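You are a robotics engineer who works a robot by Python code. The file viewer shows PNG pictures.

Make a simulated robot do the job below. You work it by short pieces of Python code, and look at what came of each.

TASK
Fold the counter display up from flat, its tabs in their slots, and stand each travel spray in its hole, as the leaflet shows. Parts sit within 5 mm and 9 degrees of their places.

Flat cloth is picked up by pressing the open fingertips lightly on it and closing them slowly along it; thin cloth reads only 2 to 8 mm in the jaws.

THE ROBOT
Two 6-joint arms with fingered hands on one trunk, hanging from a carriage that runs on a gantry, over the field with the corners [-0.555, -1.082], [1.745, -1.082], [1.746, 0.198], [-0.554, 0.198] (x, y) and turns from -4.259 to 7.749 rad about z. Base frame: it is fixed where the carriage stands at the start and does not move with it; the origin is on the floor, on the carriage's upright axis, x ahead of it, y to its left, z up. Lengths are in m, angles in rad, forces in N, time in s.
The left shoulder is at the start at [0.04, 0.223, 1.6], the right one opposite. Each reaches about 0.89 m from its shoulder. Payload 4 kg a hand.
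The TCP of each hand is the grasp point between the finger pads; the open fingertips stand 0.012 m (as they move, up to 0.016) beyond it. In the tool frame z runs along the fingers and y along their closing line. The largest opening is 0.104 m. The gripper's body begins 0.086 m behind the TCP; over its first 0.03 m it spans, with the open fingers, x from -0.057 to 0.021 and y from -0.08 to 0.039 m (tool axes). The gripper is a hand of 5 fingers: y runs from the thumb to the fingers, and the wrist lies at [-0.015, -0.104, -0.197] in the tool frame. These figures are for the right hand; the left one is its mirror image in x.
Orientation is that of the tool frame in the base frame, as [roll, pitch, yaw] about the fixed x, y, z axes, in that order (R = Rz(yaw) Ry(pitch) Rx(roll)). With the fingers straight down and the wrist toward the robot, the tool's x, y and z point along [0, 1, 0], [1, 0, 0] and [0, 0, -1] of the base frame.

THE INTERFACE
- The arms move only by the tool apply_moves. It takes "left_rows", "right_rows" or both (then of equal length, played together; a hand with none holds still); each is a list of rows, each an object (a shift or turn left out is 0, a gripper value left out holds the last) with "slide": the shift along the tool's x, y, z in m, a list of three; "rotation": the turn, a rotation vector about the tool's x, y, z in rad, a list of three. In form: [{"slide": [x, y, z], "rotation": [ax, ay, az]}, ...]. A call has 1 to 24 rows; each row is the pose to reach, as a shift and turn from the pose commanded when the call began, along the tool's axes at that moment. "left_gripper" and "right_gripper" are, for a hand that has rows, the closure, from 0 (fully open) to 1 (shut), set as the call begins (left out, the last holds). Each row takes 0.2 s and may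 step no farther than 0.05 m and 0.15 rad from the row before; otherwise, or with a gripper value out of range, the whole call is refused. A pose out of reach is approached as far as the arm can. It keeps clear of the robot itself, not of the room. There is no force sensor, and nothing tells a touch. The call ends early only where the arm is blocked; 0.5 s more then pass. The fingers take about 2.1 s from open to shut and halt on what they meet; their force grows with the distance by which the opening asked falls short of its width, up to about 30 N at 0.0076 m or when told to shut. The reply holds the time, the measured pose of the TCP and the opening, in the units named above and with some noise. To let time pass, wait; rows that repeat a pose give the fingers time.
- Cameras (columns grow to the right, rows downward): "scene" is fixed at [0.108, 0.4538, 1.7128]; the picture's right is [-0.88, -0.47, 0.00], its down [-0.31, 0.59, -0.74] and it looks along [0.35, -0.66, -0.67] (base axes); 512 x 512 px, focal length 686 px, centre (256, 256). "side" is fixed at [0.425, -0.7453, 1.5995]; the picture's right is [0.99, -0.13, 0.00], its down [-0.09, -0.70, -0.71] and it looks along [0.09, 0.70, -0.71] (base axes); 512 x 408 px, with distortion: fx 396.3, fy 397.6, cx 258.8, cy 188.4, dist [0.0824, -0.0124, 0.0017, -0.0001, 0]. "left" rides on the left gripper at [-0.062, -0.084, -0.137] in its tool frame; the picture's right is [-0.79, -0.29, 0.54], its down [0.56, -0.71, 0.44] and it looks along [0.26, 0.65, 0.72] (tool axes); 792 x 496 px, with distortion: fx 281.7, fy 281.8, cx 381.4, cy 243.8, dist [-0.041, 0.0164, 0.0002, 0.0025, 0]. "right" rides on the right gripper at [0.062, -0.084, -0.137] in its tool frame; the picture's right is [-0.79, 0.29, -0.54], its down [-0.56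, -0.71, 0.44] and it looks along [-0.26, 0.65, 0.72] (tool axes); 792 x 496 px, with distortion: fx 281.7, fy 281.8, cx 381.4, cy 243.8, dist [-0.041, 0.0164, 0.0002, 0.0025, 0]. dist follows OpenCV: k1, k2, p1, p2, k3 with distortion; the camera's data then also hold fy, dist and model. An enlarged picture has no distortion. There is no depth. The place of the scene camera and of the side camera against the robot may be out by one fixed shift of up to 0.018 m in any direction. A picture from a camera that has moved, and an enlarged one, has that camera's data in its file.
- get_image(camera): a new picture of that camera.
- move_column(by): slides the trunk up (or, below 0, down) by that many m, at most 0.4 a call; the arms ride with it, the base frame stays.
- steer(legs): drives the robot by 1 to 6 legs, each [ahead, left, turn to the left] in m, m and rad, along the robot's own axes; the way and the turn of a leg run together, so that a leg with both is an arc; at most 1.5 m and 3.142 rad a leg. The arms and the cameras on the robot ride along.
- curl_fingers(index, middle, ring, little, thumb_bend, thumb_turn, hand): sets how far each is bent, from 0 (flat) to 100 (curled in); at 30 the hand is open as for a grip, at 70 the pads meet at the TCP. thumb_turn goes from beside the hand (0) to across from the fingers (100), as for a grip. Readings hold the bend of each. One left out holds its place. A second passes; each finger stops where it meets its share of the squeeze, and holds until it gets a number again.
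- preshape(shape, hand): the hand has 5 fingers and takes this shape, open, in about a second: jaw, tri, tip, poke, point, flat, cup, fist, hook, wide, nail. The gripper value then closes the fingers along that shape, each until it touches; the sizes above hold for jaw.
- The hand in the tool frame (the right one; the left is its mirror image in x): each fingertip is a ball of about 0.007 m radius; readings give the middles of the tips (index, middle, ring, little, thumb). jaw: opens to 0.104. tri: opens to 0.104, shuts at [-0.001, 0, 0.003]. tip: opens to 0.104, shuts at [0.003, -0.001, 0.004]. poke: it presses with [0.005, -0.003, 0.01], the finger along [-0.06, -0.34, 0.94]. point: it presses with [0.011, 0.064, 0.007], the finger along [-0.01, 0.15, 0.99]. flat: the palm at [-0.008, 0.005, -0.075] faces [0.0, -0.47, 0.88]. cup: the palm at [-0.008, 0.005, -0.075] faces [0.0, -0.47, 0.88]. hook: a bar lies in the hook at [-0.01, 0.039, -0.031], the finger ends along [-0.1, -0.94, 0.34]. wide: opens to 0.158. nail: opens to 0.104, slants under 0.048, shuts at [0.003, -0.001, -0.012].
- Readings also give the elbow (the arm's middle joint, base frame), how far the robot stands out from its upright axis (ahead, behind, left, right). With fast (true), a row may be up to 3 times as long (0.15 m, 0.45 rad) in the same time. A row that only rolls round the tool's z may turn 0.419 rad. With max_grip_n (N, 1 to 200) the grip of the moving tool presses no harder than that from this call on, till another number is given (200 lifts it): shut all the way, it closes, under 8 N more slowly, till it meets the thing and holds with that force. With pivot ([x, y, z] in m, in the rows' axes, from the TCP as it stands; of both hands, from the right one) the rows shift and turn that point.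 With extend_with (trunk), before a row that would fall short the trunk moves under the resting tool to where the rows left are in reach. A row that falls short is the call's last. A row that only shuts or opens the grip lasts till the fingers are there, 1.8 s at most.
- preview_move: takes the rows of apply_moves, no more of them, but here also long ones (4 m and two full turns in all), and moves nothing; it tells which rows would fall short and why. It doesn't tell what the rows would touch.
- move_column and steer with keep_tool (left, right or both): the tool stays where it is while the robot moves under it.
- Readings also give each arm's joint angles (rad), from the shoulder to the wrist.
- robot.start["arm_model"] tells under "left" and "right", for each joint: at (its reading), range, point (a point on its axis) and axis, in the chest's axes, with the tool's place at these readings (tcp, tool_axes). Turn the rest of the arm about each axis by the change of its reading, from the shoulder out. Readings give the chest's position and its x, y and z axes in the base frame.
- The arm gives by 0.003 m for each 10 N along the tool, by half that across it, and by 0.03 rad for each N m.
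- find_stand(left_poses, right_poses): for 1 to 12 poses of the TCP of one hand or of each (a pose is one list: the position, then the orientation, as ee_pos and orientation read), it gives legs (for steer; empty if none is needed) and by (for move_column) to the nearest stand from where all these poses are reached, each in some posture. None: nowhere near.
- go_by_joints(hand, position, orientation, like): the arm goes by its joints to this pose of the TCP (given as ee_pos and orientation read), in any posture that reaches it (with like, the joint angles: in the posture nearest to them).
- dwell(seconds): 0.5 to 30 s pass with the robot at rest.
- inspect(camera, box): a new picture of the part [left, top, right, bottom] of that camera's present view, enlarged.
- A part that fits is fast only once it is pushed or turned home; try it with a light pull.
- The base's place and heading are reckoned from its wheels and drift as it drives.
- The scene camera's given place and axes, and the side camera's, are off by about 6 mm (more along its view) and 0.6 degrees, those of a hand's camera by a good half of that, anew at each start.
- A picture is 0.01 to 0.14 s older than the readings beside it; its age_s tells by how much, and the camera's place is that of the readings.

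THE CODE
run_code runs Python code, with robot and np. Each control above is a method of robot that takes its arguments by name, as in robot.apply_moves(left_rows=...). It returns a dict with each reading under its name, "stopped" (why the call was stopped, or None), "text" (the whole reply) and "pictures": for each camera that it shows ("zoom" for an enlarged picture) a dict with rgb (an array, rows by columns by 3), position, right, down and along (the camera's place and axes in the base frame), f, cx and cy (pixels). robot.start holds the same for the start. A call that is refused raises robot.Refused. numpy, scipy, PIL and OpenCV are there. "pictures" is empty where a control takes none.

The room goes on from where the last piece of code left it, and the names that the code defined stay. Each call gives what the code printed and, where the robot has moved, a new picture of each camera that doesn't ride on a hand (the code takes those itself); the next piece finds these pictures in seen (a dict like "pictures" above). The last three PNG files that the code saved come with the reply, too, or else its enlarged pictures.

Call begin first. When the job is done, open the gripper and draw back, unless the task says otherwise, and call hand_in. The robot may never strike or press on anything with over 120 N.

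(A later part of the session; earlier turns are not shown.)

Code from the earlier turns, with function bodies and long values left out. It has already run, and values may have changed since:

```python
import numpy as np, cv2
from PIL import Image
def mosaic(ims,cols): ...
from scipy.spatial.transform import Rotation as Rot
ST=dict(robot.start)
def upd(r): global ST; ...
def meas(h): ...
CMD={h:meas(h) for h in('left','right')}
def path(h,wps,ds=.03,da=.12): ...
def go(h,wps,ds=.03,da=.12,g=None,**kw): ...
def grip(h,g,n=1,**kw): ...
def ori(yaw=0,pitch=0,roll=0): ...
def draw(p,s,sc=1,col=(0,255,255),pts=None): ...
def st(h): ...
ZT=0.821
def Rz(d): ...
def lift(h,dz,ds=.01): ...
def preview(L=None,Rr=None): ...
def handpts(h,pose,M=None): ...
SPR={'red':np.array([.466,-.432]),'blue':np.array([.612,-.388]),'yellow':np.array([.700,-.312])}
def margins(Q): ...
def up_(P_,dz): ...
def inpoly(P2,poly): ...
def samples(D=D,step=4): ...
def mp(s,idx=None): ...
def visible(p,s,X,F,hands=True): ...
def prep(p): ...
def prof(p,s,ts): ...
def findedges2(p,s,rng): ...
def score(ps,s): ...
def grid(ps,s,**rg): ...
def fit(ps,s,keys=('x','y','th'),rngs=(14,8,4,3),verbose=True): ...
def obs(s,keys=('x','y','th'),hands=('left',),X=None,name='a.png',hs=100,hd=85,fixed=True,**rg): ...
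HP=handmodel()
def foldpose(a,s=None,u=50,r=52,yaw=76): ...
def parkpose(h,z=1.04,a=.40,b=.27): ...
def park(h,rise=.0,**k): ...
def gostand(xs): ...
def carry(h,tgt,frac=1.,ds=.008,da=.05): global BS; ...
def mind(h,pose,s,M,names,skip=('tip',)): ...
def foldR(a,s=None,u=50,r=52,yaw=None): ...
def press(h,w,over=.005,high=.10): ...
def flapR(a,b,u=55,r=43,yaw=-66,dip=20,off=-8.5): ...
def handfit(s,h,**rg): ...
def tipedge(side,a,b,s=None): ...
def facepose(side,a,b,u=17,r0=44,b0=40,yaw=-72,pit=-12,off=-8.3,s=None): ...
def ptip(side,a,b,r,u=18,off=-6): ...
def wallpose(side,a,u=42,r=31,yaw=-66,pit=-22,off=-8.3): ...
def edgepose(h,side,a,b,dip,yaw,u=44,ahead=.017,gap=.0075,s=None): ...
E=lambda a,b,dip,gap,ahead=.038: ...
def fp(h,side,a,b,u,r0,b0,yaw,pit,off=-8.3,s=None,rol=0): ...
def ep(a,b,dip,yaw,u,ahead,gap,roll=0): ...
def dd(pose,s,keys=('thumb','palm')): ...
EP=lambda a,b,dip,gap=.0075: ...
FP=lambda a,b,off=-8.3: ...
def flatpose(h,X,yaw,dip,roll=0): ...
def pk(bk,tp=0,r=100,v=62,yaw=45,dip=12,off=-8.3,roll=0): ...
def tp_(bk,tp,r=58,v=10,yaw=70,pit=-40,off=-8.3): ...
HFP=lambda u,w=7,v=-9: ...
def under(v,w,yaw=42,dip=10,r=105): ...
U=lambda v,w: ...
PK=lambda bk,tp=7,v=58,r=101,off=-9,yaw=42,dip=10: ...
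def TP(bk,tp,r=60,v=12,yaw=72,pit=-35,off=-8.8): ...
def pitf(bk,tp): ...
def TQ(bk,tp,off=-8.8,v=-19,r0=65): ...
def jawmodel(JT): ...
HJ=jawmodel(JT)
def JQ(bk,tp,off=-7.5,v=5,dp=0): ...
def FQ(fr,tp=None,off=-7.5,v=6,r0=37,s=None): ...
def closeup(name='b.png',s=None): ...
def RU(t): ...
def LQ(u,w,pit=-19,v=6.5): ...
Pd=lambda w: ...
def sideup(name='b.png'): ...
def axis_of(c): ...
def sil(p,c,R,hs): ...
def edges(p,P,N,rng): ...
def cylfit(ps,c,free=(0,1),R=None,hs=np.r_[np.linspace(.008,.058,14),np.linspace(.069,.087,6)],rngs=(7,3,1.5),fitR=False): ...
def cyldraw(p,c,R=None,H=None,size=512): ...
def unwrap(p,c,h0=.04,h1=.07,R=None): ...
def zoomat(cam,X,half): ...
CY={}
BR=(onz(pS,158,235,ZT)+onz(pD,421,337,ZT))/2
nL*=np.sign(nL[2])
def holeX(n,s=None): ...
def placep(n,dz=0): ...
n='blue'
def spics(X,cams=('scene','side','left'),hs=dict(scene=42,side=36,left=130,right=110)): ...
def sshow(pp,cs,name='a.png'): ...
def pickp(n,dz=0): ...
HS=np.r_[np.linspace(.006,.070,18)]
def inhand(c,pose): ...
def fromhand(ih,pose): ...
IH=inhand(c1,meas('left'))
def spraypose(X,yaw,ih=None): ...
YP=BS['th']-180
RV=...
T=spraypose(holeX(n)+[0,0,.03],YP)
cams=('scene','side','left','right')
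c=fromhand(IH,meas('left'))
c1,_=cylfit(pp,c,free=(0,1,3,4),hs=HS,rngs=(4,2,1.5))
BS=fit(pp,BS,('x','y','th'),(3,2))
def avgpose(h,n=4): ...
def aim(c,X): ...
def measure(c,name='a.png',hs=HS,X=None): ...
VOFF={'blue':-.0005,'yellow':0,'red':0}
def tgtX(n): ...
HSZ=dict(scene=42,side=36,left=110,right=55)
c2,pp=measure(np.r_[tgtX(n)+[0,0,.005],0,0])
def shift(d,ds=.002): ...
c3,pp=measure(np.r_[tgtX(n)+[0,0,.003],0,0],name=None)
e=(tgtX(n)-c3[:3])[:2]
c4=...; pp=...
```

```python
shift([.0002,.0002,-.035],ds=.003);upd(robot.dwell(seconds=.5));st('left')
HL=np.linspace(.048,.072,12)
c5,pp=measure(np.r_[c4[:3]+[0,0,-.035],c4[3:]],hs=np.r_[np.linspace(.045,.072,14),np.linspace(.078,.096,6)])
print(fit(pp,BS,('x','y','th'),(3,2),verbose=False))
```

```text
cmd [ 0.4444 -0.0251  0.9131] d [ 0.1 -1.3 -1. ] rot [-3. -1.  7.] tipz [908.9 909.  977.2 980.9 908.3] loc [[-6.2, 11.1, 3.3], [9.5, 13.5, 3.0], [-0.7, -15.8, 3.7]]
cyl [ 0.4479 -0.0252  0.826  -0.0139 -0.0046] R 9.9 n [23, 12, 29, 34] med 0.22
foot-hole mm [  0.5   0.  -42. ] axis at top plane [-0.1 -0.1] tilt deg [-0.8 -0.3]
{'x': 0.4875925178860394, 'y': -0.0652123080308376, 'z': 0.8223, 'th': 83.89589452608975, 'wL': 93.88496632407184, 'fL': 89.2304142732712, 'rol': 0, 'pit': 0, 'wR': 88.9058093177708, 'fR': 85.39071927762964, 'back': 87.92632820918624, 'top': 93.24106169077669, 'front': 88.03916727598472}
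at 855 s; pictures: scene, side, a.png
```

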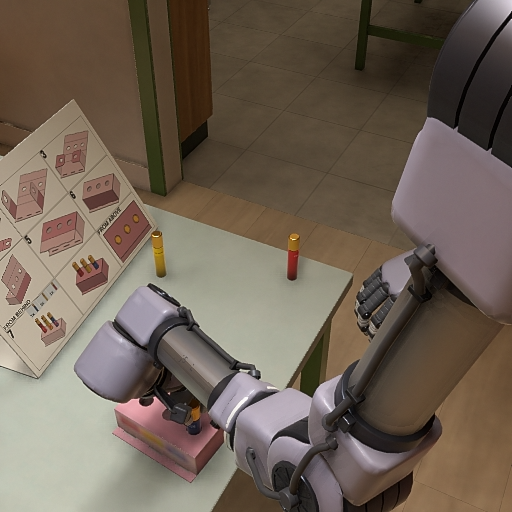

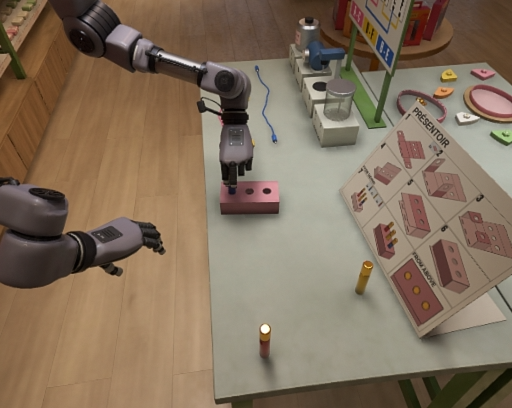

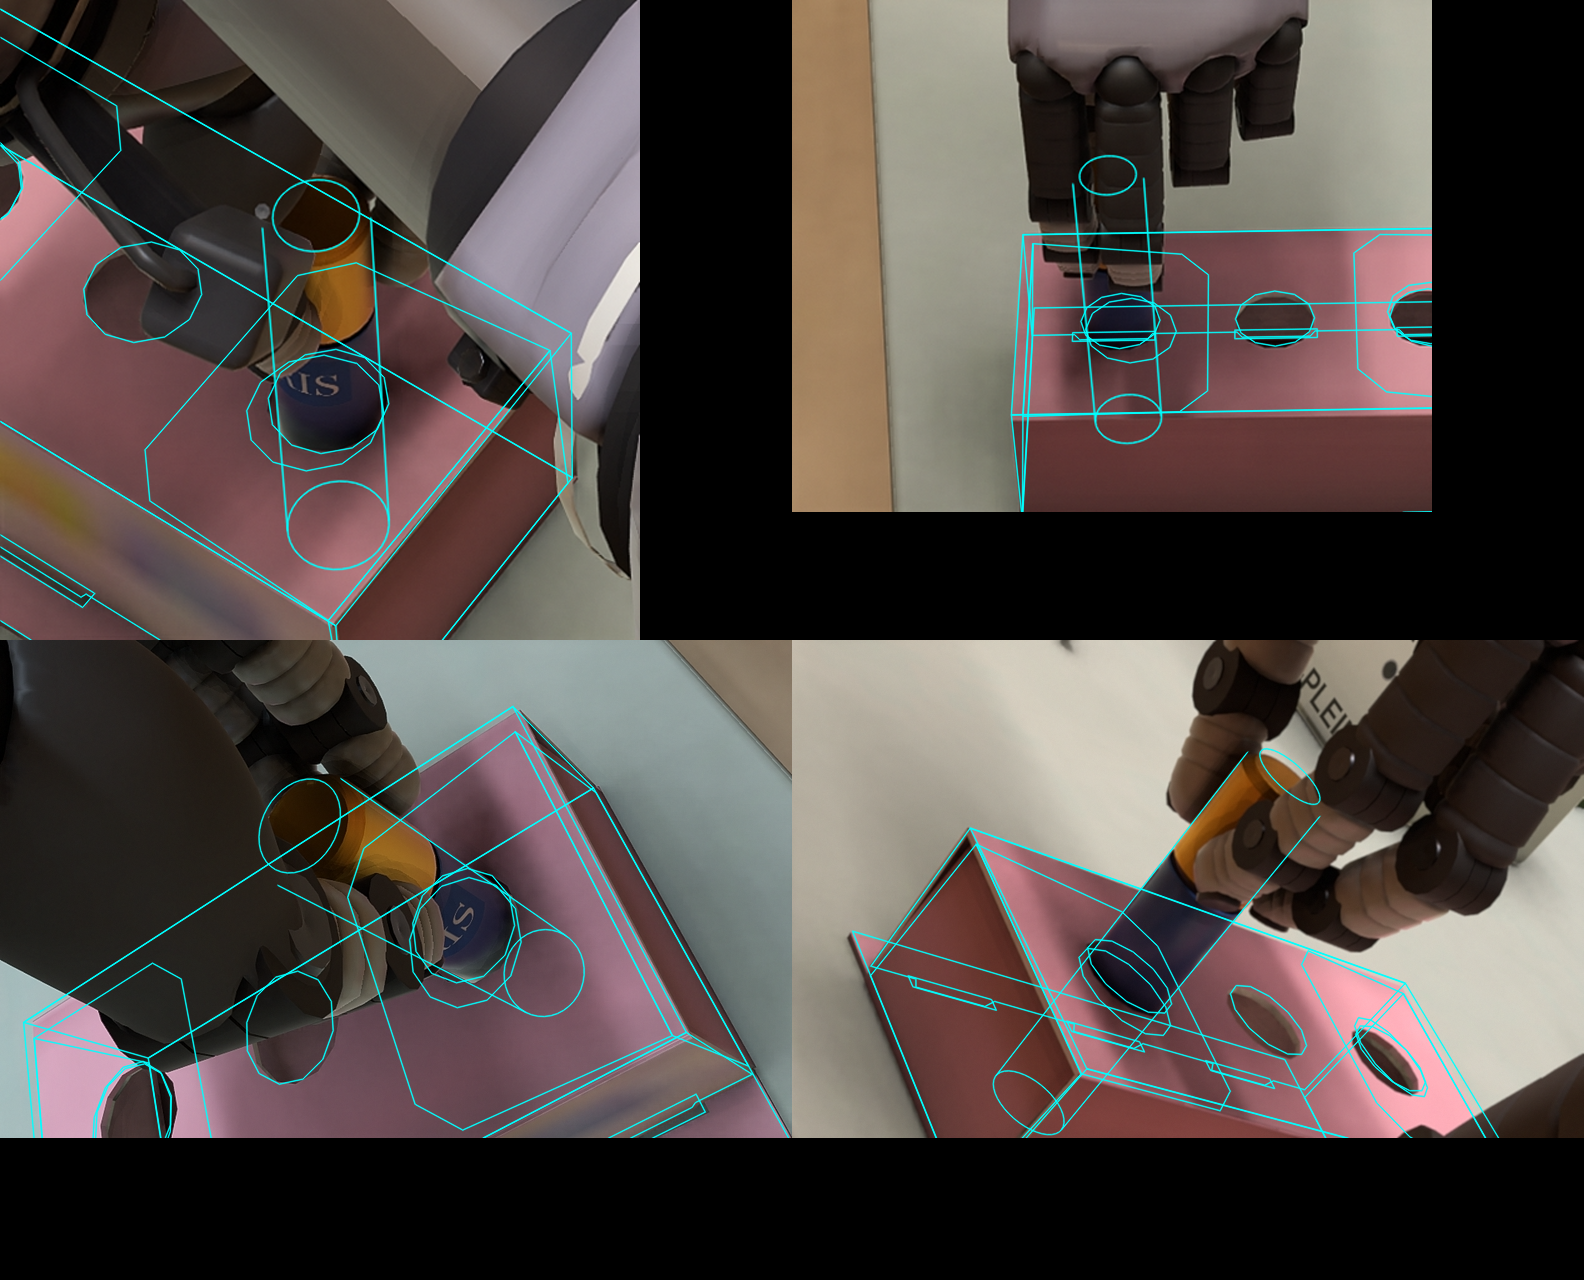

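```python
Image.fromarray(np.vstack([unwrap(pp[0],c5,.048,.078),unwrap(pp[2],c5,.048,.078)])).save('b.png');print(BS['th']+62.5)
```

```text
146.50805611790938
at 855 s; pictures: b.png
```

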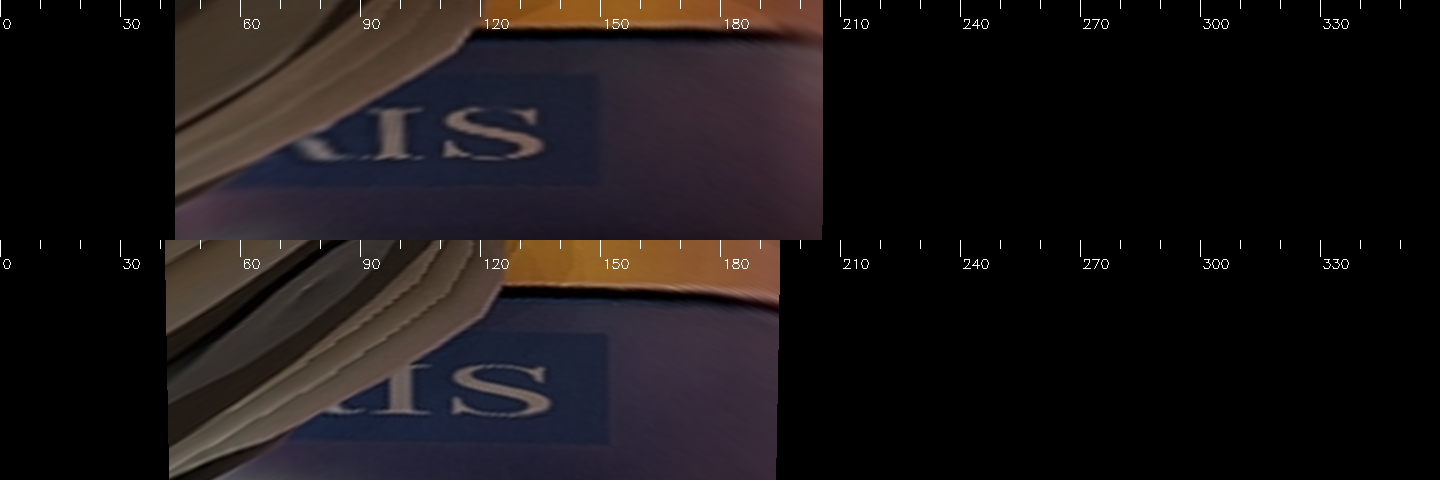

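```python
def spin(c,deg):
    p,R=CMD['left'];o=np.array(c[:3]);Dm=Rot.from_rotvec(axis_of(c)*np.radians(deg)).as_matrix();go('left',[(o+Dm@(p-o),Dm@R)],da=.025)
spin(c5,-4)
shift([0,0,-.0036],ds=.0012);upd(robot.dwell(seconds=.5));st('left')
def release():
    grip('left',.80,n=4);upd(robot.dwell(seconds=.7));print(ST['left_grip_width'])
    grip('left',.66,n=3);upd(robot.dwell(seconds=.7));print(ST['left_grip_width'])
    shift([0,0,.035],ds=.005);shift([0,0,.085],ds=.025)
release()
HT=np.r_[np.linspace(.050,.072,12),np.linspace(.078,.096,10)]
c6,pp=measure(np.r_[c5[:2],ZT+.0016,0,0],hs=HT);CF={n:c6}
Image.fromarray(np.vstack([unwrap(pp[0],c6,.048,.078),unwrap(pp[2],c6,.048,.078)])).save('b.png')
```

```text
cmd [ 0.4445 -0.025   0.9095] d [0.3 0.2 0.7] rot [ 1. -2.  4.] tipz [907.  907.1 975.3 979.  907.7] loc [[-6.2, 11.1, 3.3], [9.5, 13.5, 3.0], [1.2, -16.0, 2.5]]
0.0194
0.0323
cyl [ 0.4483 -0.024   0.8226 -0.0002 -0.0053] R 9.9 n [41, 43, 30, 44] med 0.16
foot-hole mm [  1.    1.2 -45.4] axis at top plane [1. 1.] tilt deg [-0.  -0.3]
at 865 s; pictures: scene, side, a.png, b.png
```

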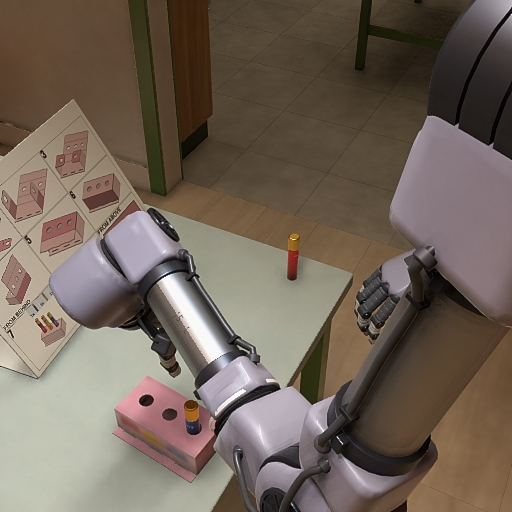

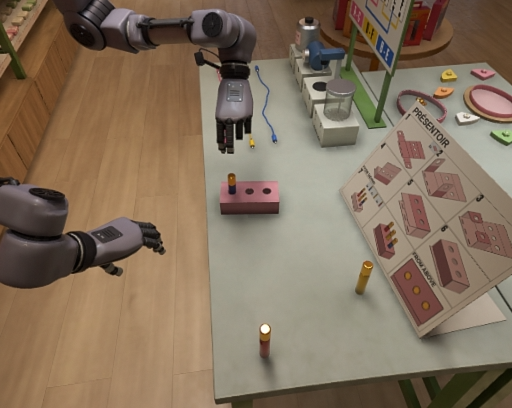

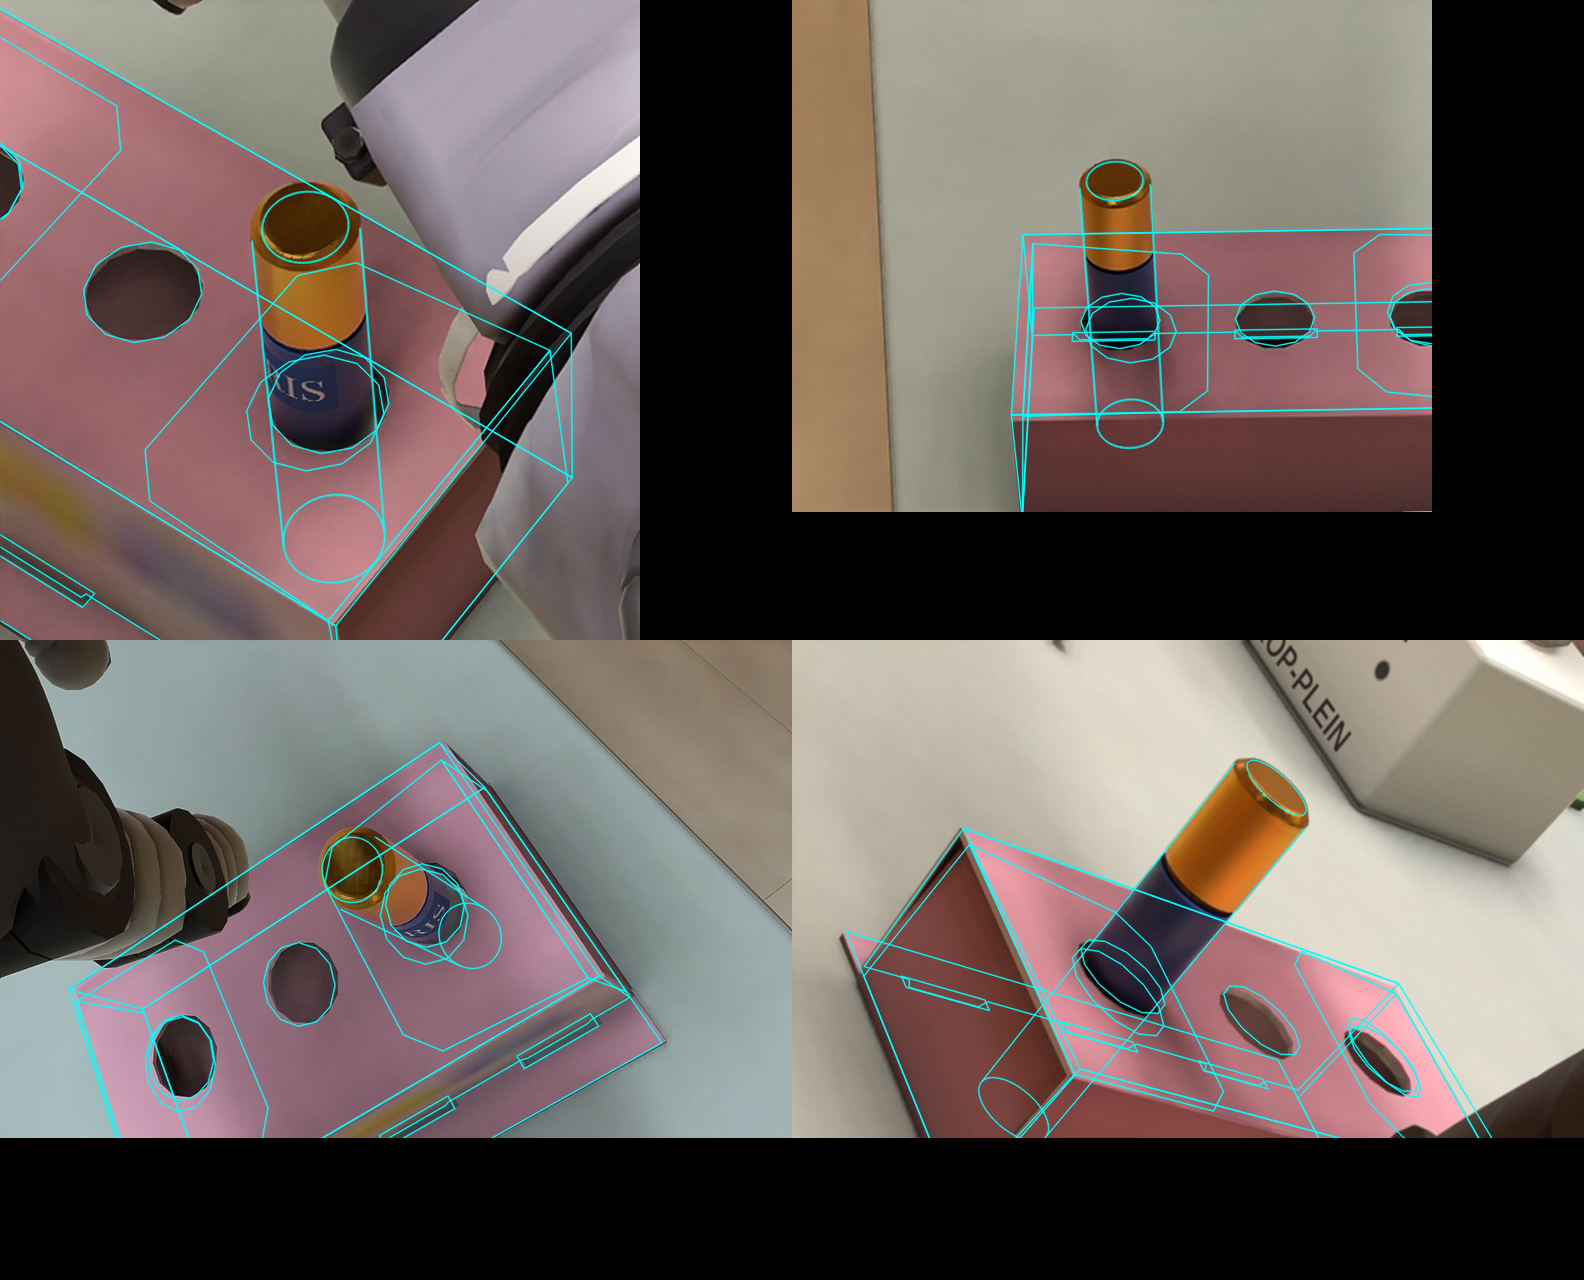

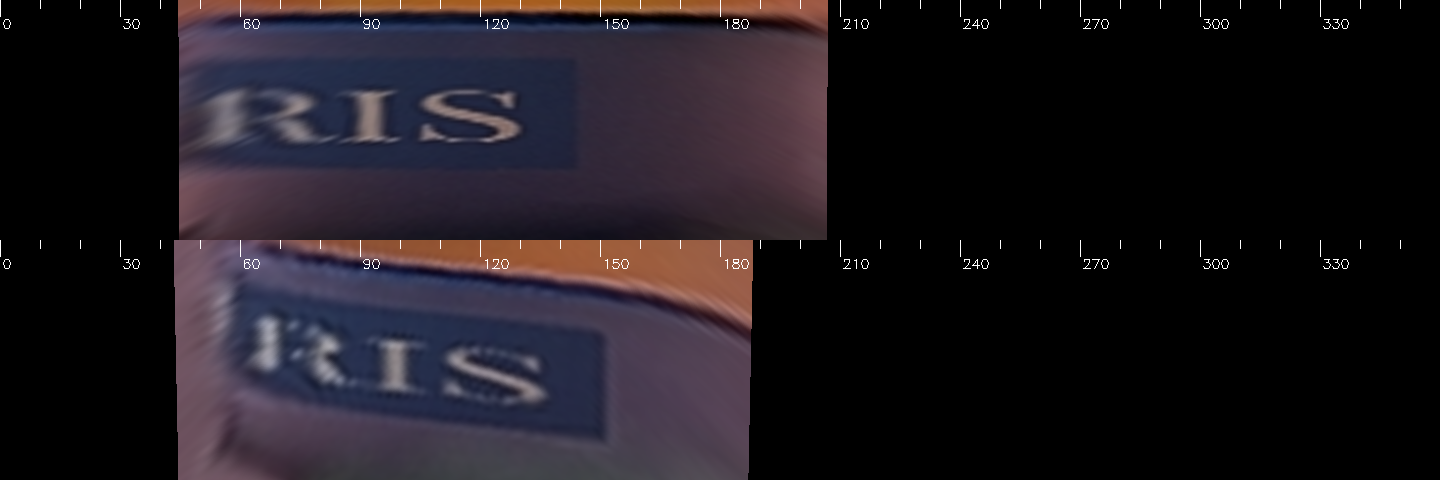

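```python
SPR['blue']=c6[:2].copy()
def topick(nn):
    global n,c
    n=nn
    go('right',[up_(CMD['right'],.05),parkpose('right',z=1.13,a=.33)],free=True)
    grip('left',.6,n=2)
    gostand([.195,-.684,1.56,0])
    go('left',[pickp(n,.13),pickp(n,.05)],free=True);st('left');print(ST['left_joint angles'],ST['left_grip_width'])
    pp=spics(CY[n][:3]+[0,0,.06]);c,_=cylfit(pp,CY[n],rngs=(3,2,1.5));sshow(pp,c)
    cylfit(pp[2:],CY[n],rngs=(3,2,1.5))
    Image.fromarray(np.vstack([unwrap(pp[0],c,.045,.075),unwrap(pp[2],c,.045,.075)])).save('b.png')
topick('yellow')
```

```text
right hand would fall short: row 1, 2 (row 1: the arm would meet the robot's body; short by 0.015 m and 0.0 rad; another posture of the arm reaches the last pose; with extend_with the robot looks for a place from which the rows are in reach)
right fingertips at the last pose, as now bent (base frame): [[0.175, -0.434, 1.126], [0.179, -0.453, 1.126], [0.181, -0.472, 1.13], [0.184, -0.493, 1.142], [0.105, -0.453, 1.127]]
Traceback (most recent call last):
  File "code159", line 12, in <module>
    topick('yellow')
    ~~~~~~^^^^^^^^^^
  File "code159", line 5, in topick
    go('right',[up_(CMD['right'],.05),parkpose('right',z=1.13,a=.33)],free=True)
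    ~~^^^^^^^^^^^^^^^^^^^^^^^^^^^^^^^^^^^^^^^^^^^^^^^^^^^^^^^^^^^^^^^^^^^^^^^^^^
  File "code8", line 45, in go
    return play(L=PP,lg=g,**kw) if h=='left' else play(Rr=PP,rg=g,**kw)
                                                  ~~~~^^^^^^^^^^^^^^^^^
  File "code22", line 6, in play
    if not t.startswith('every row is in reach'): print(t[:600]);raise Bad('preview')
                                                                 ^^^^^^^^^^^^^^^^^^^^
Bad: preview
at 865 s; pictures: scene, side
```

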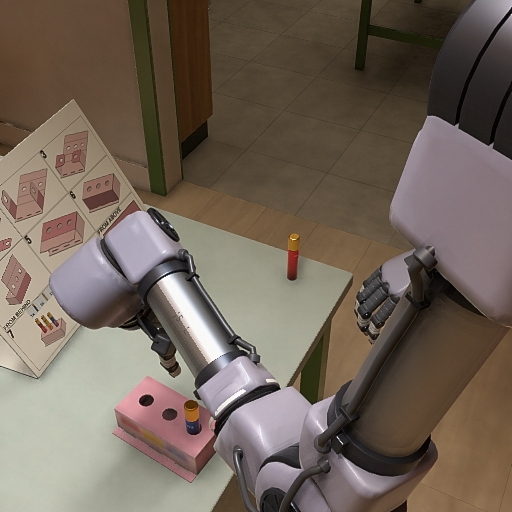

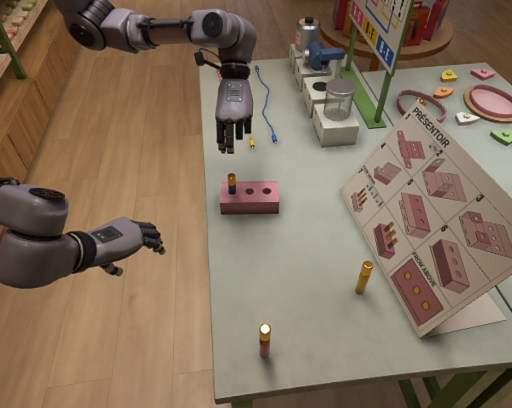

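```python
def topick(nn):
    global n,c
    n=nn
    go('right',[parkpose('right',z=1.13,a=.33)],free=True)
    grip('left',.6,n=2)
    gostand([.195,-.684,1.56,0])
    go('left',[pickp(n,.13),pickp(n,.05)],free=True);st('left');print(ST['left_joint angles'],ST['left_grip_width'])
    pp=spics(CY[n][:3]+[0,0,.06]);c,_=cylfit(pp,CY[n],rngs=(3,2,1.5));sshow(pp,c)
    cylfit(pp[2:],CY[n],rngs=(3,2,1.5))
    Image.fromarray(np.vstack([unwrap(pp[0],c,.045,.075),unwrap(pp[2],c,.045,.075)])).save('b.png')
topick('yellow')
```

```text
robot [0.1932, -0.6836, 0.013] [0.1927, -0.684, 1.5567] [0.9999, 0.0135, 0.0] 
cmd [ 0.6984 -0.3185  0.959 ] d [-1.7  0.3  0. ] rot [-4.  4. -1.] tipz [ 954.4  955.1 1015.1 1020.5  956.2] loc [[-7.1, 27.9, 4.7], [10.1, 28.2, 3.8], [-0.1, -28.4, 2.8]]
[0.305, 0.353, 0.0, 1.112, 0.935, -1.136, -1.169] 0.0392
cyl [ 0.7002 -0.3178  0.821   0.      0.    ] R 9.9 n [40, 40, 40] med 0.27
cyl [ 0.699  -0.3171  0.821   0.      0.    ] R 9.9 n [39] med 0.06
at 876 s; pictures: scene, side, a.png, b.png
```

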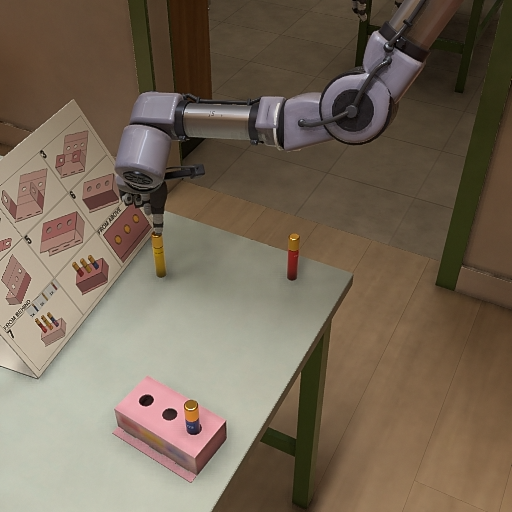

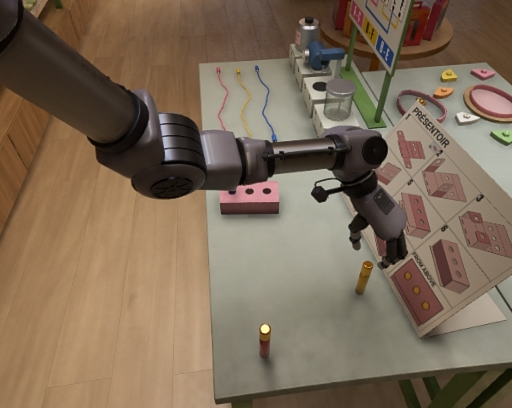

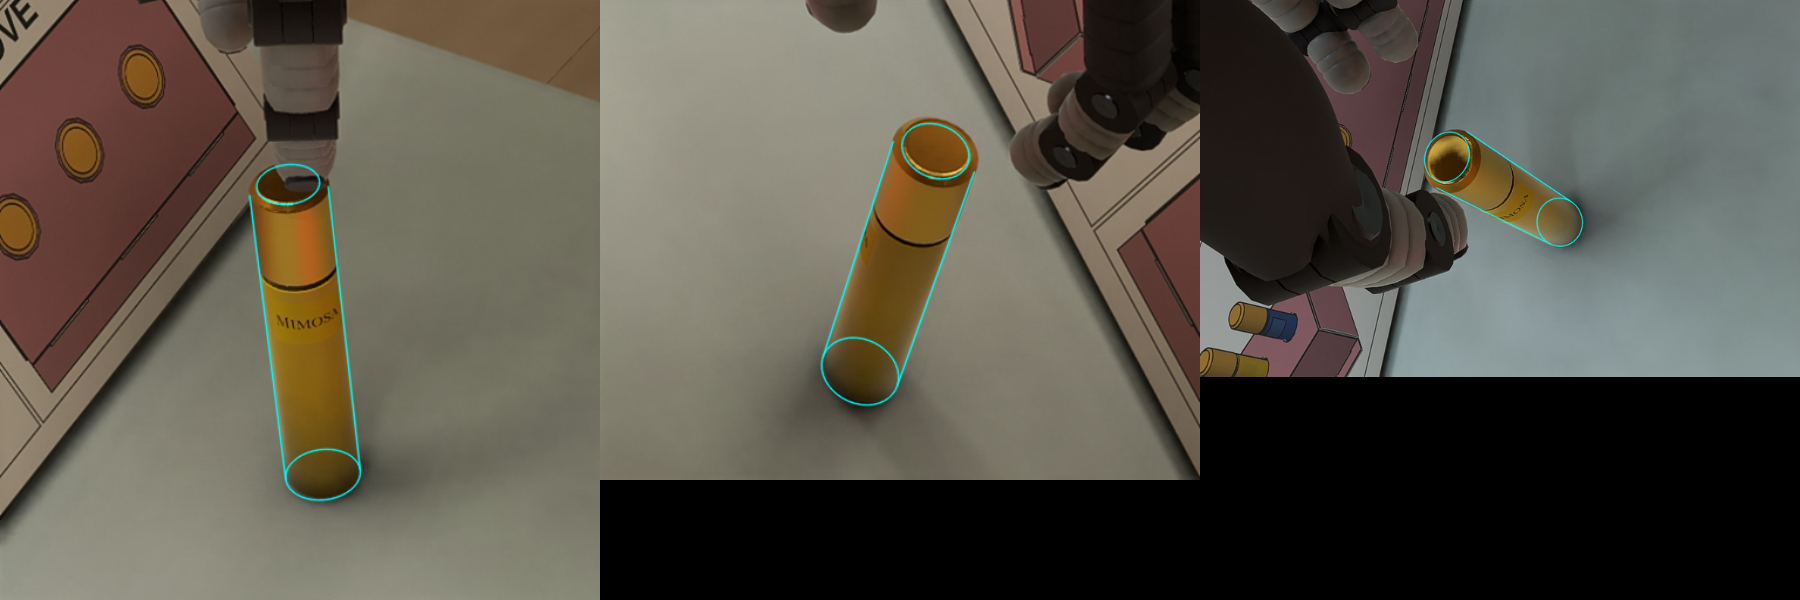

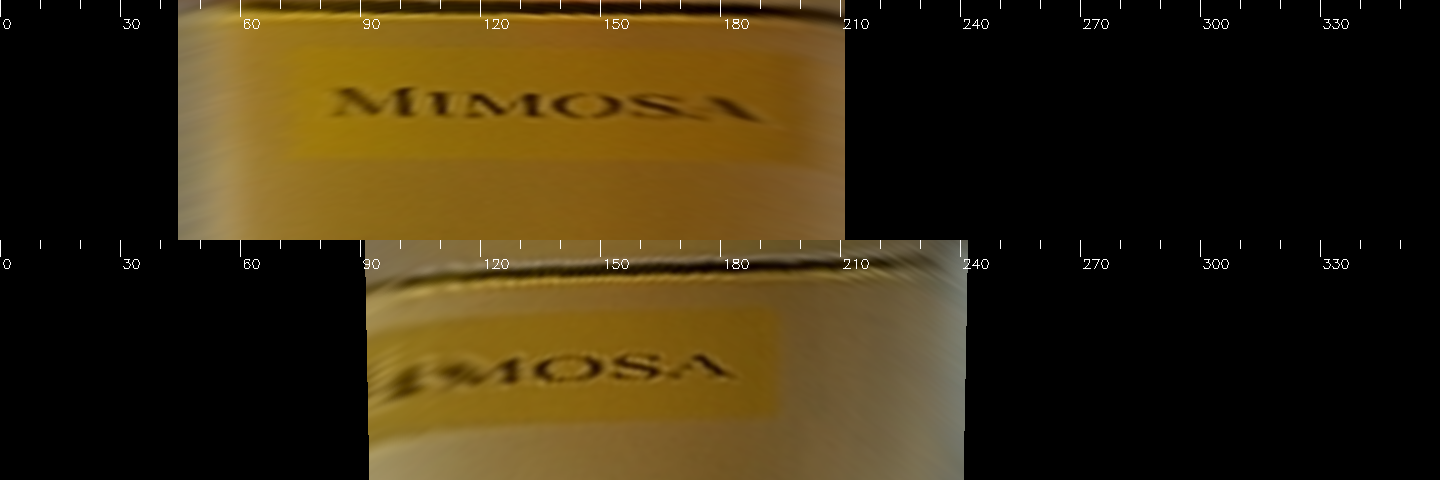

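```python
CY[n]=c
g=pickp(n,0);Pts=np.vstack([np.vstack(list(handpts('left',g,M).values())) for M in (HP,HJ)])
dl=((Pts[:,:3]-BR)@nL-Pts[:,3]).min();print('leaflet clearance',dl)
def grab():
    global IH,c1
    go('left',[pickp(n,.025),pickp(n,0)],ds=.006,free=True);st('left')
    grip('left',.75,n=4,max_grip_n=8);upd(robot.dwell(seconds=.5))
    grip('left',1,n=6,max_grip_n=8);upd(robot.dwell(seconds=1));print(ST['left_grip_width'],(np.array(ST['left_fingertips'])*1000).round(1)[[0,1,4]])
    lift('left',.02,ds=.005);st('left')
    pp=spics(CY[n][:3]+[0,0,.07]);c1,_=cylfit(pp,CY[n]+[0,0,.02,0,0],free=(0,1,3,4),hs=HS,rngs=(5,3,2,1.5));sshow(pp,c1)
    IH=inhand(c1,meas('left'));print(IH)
if dl>.012: grab()
```

```text
leaflet clearance 0.04753274927843475
cmd [ 0.6998 -0.318   0.9095] d [1.  0.4 0.8] rot [-1. -1. -1.] tipz [905.7 906.6 966.6 972.1 907.4] loc [[-7.1, 27.9, 4.7], [10.1, 28.2, 3.8], [-0.1, -28.4, 2.8]]
0.0152 [[ -7.   13.4   3.9]
 [ 10.4  11.7   3.9]
 [  0.3 -13.7   2. ]]
cmd [ 0.6998 -0.318   0.9295] d [-0.7 -0.7  0.1] rot [ 0. -3. -2.] tipz [925.7 925.8 996.1 999.5 927.6] loc [[-7.0, 13.4, 3.9], [10.4, 11.7, 3.9], [0.3, -13.7, 2.0]]
cyl [ 0.6999 -0.3187  0.841  -0.     -0.0024] R 9.9 n [36, 34, 33] med 0.07
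(array([0.0004, 0.0004, 0.0886]), array([ 0.0004,  0.0043, -1.    ]))
at 884 s; pictures: scene, side, a.png
```

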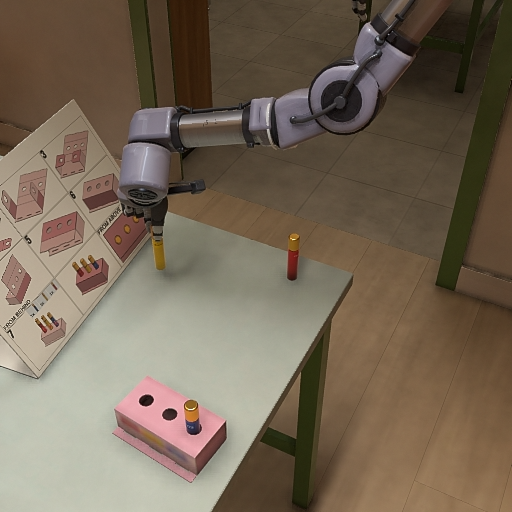

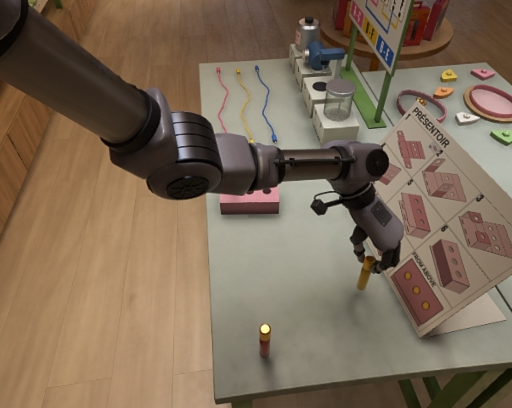

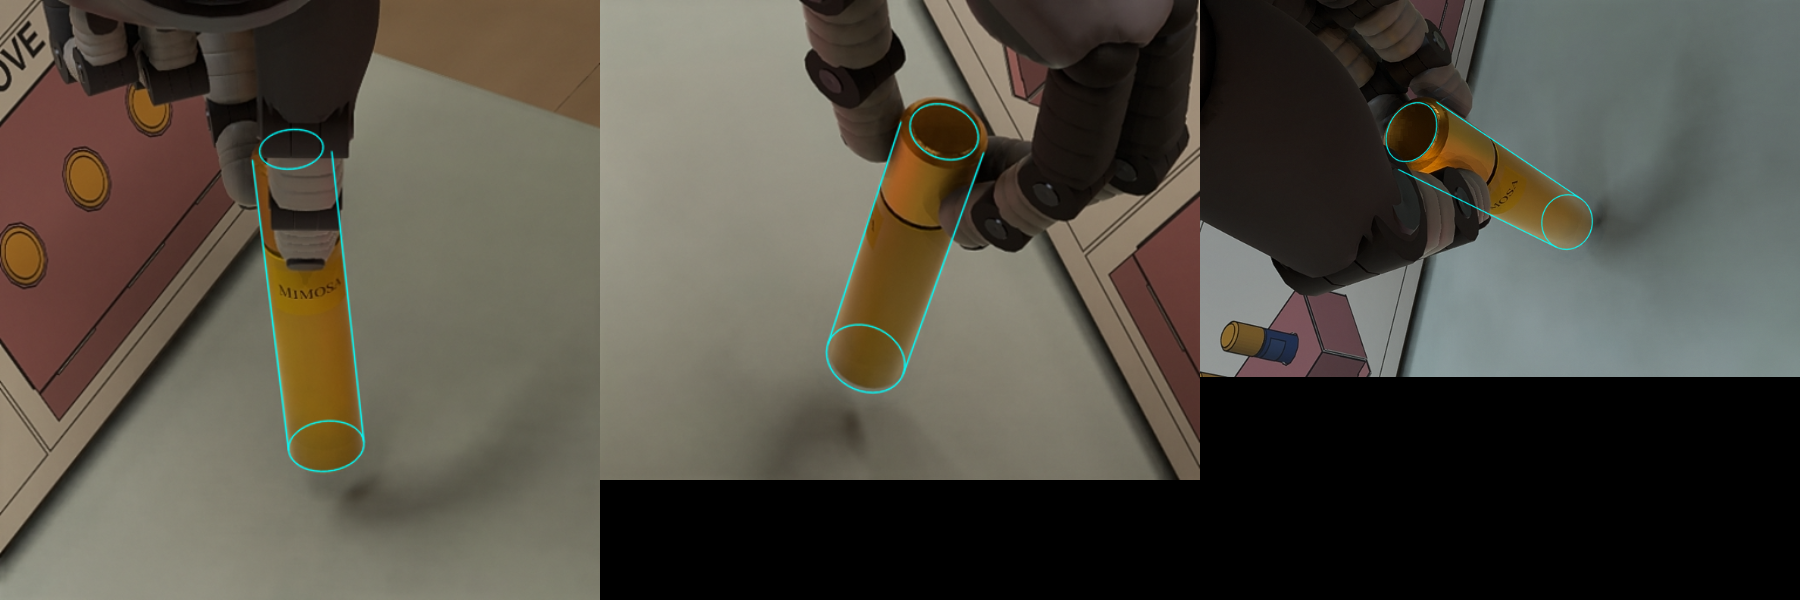

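```python
def toplace(pull=(0,0,0)):
    global BS,c2,pp,HSZ
    lift('left',.13,ds=.02)
    if np.any(pull): shift(pull,ds=.025)
    gostand([-.027,-.057,1.56,-27]);print(ST['left_grip_width'])
    go('right',[RV],free=True)
    T=spraypose(tgtX(n)+[0,0,.03],BS['th']-180-1)
    go('left',[up_(T,.07)],free=True);go('left',[T],ds=.01,free=True);st('left')
    HSZ=dict(scene=60,side=52,left=150,right=75)
    pp=spics(holeX(n)+[0,0,.035],cams,HSZ);c2,_=cylfit(pp,fromhand(IH,meas('left')),free=(0,1,3,4),hs=HS,rngs=(4,2,1.5))
    BS=fit(pp,BS,('x','y','th'),(3,2))
    HSZ=dict(scene=42,side=36,left=110,right=55)
    c2,pp=measure(c2)
toplace((-.09,-.04,0))
```

```text
robot [-0.0274, -0.0576, -0.454] [-0.0267, -0.0613, 1.5573] [0.8964, -0.4433, 0.0] 
0.0146
cmd [ 0.4917 -0.029   0.9864] d [-0.   0.2 -0.5] rot [-0. -2.  4.] tipz [ 982.   982.1 1052.5 1055.8  983.8] loc [[-7.0, 13.4, 3.9], [10.4, 11.7, 3.9], [0.3, -13.7, 2.0]]
cyl [ 0.4906 -0.0287  0.8973  0.0126 -0.0196] R 9.9 n [27, 32, 34, 36] med 0.27
{'x': 0.4883, 'y': -0.0654, 'z': 0.8223, 'th': 83.9, 'wL': 93.9, 'fL': 89.2, 'wR': 88.9, 'fR': 85.4, 'back': 87.9, 'top': 93.2, 'front': 88.0} n [163, 240, 179, 160] med 0.85
cyl [ 0.4907 -0.0289  0.8973  0.0109 -0.0168] R 9.9 n [27, 32, 36, 32] med 0.25
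foot-hole mm [-1.3  0.9 29.3] axis at top plane [-1.7  1.4] tilt deg [ 0.6 -1. ]
at 898 s; pictures: scene, side, a.png
```

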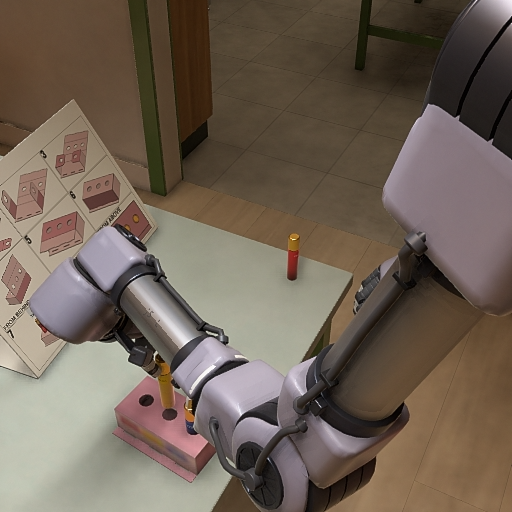

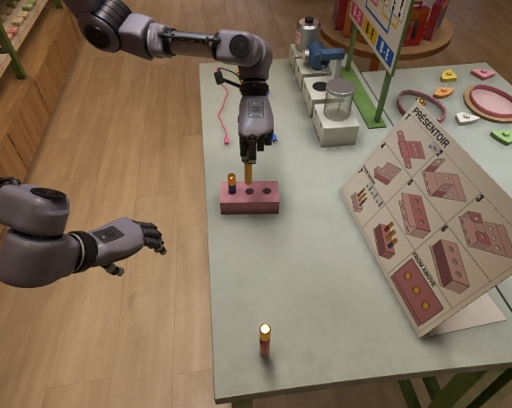

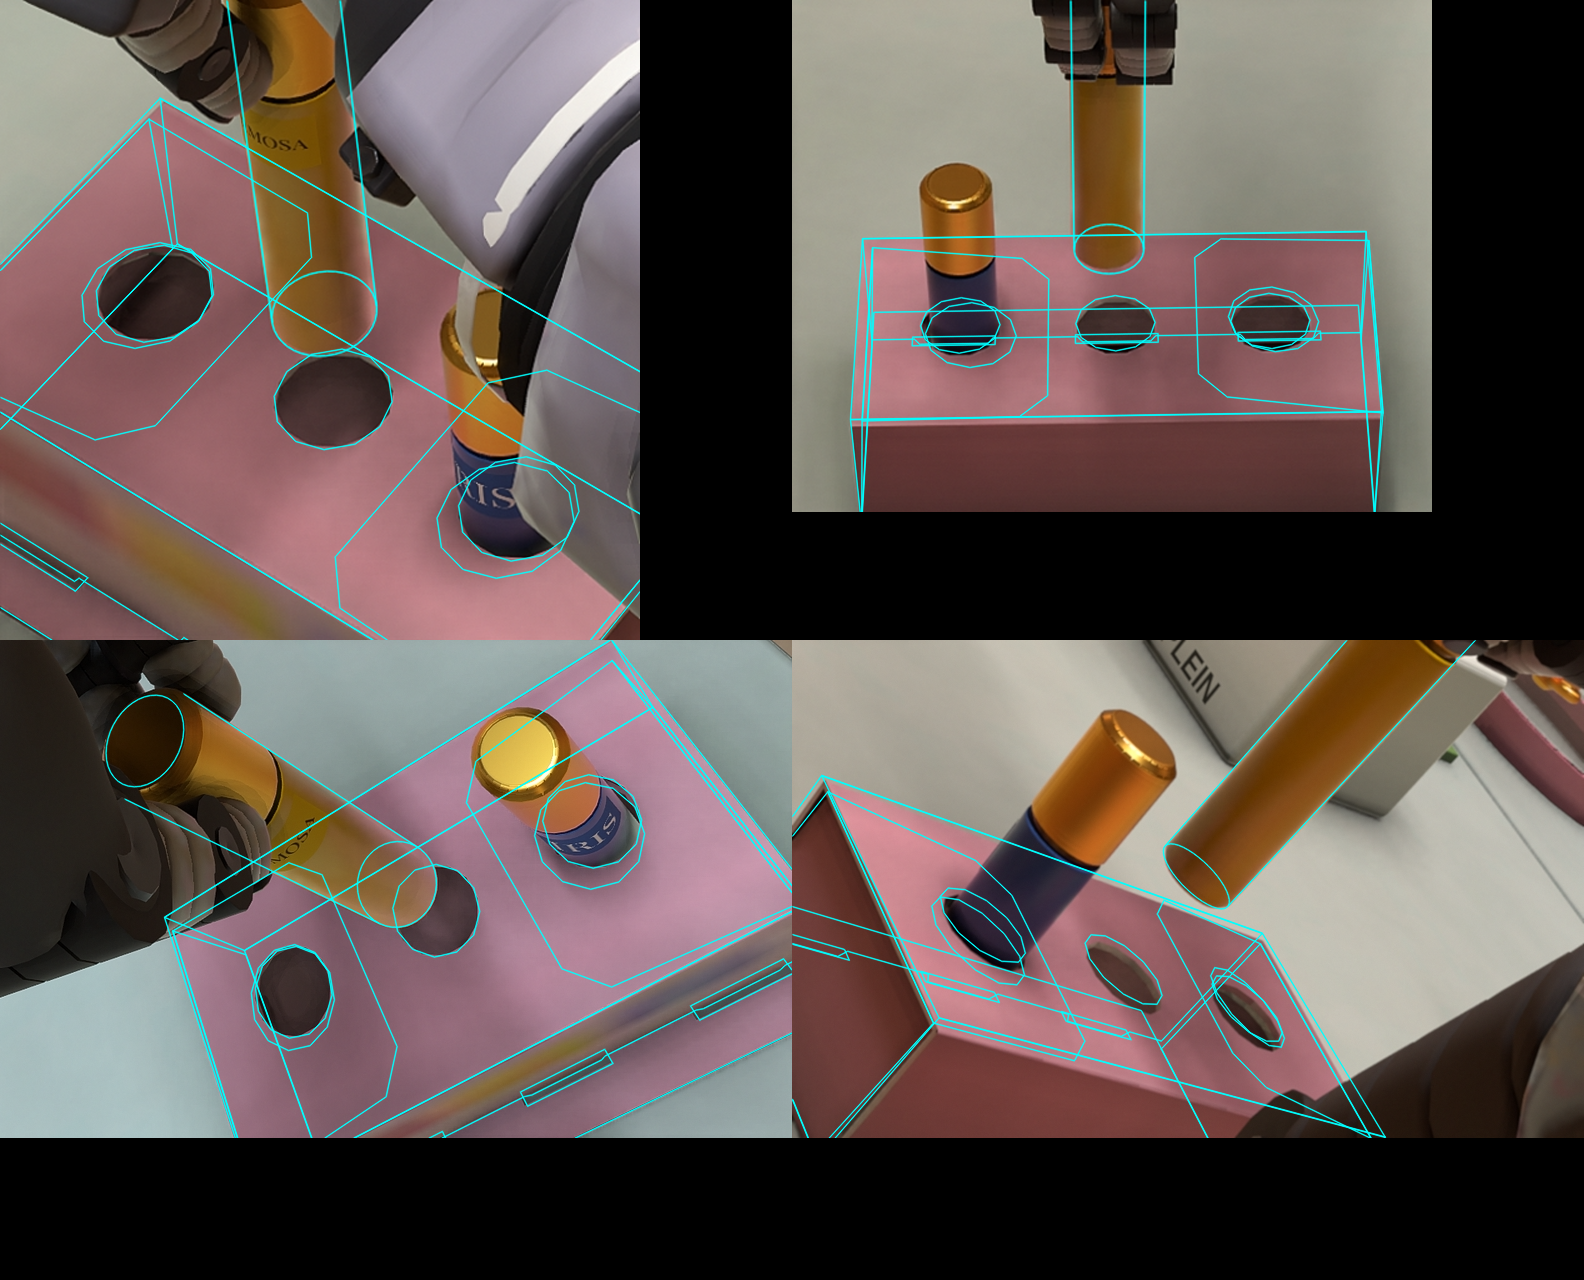

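```python
def refine():
    global c3,pp
    go('left',[aim(c2,tgtX(n)+[0,0,.004])],ds=.005);upd(robot.dwell(seconds=.5))
    for i in range(4):
        c3,pp=measure(np.r_[tgtX(n)+[0,0,.004],0,0])
        e=(tgtX(n)-c3[:3])[:2]
        if np.linalg.norm(e)<.0007: break
        shift([e[0]*.8,e[1]*.8,0]);upd(robot.dwell(seconds=.5))
    Image.fromarray(np.vstack([unwrap(pp[0],c3,.048,.078),unwrap(pp[2],c3,.048,.078)])).save('b.png')
refine()
```

```text
cyl [ 0.4925 -0.0295  0.872   0.0001 -0.0022] R 9.9 n [30, 32, 33, 36] med 0.26
foot-hole mm [0.5 0.3 4. ] axis at top plane [0.5 0.3] tilt deg [ 0.  -0.1]
at 900 s; pictures: scene, side, a.png, b.png
```

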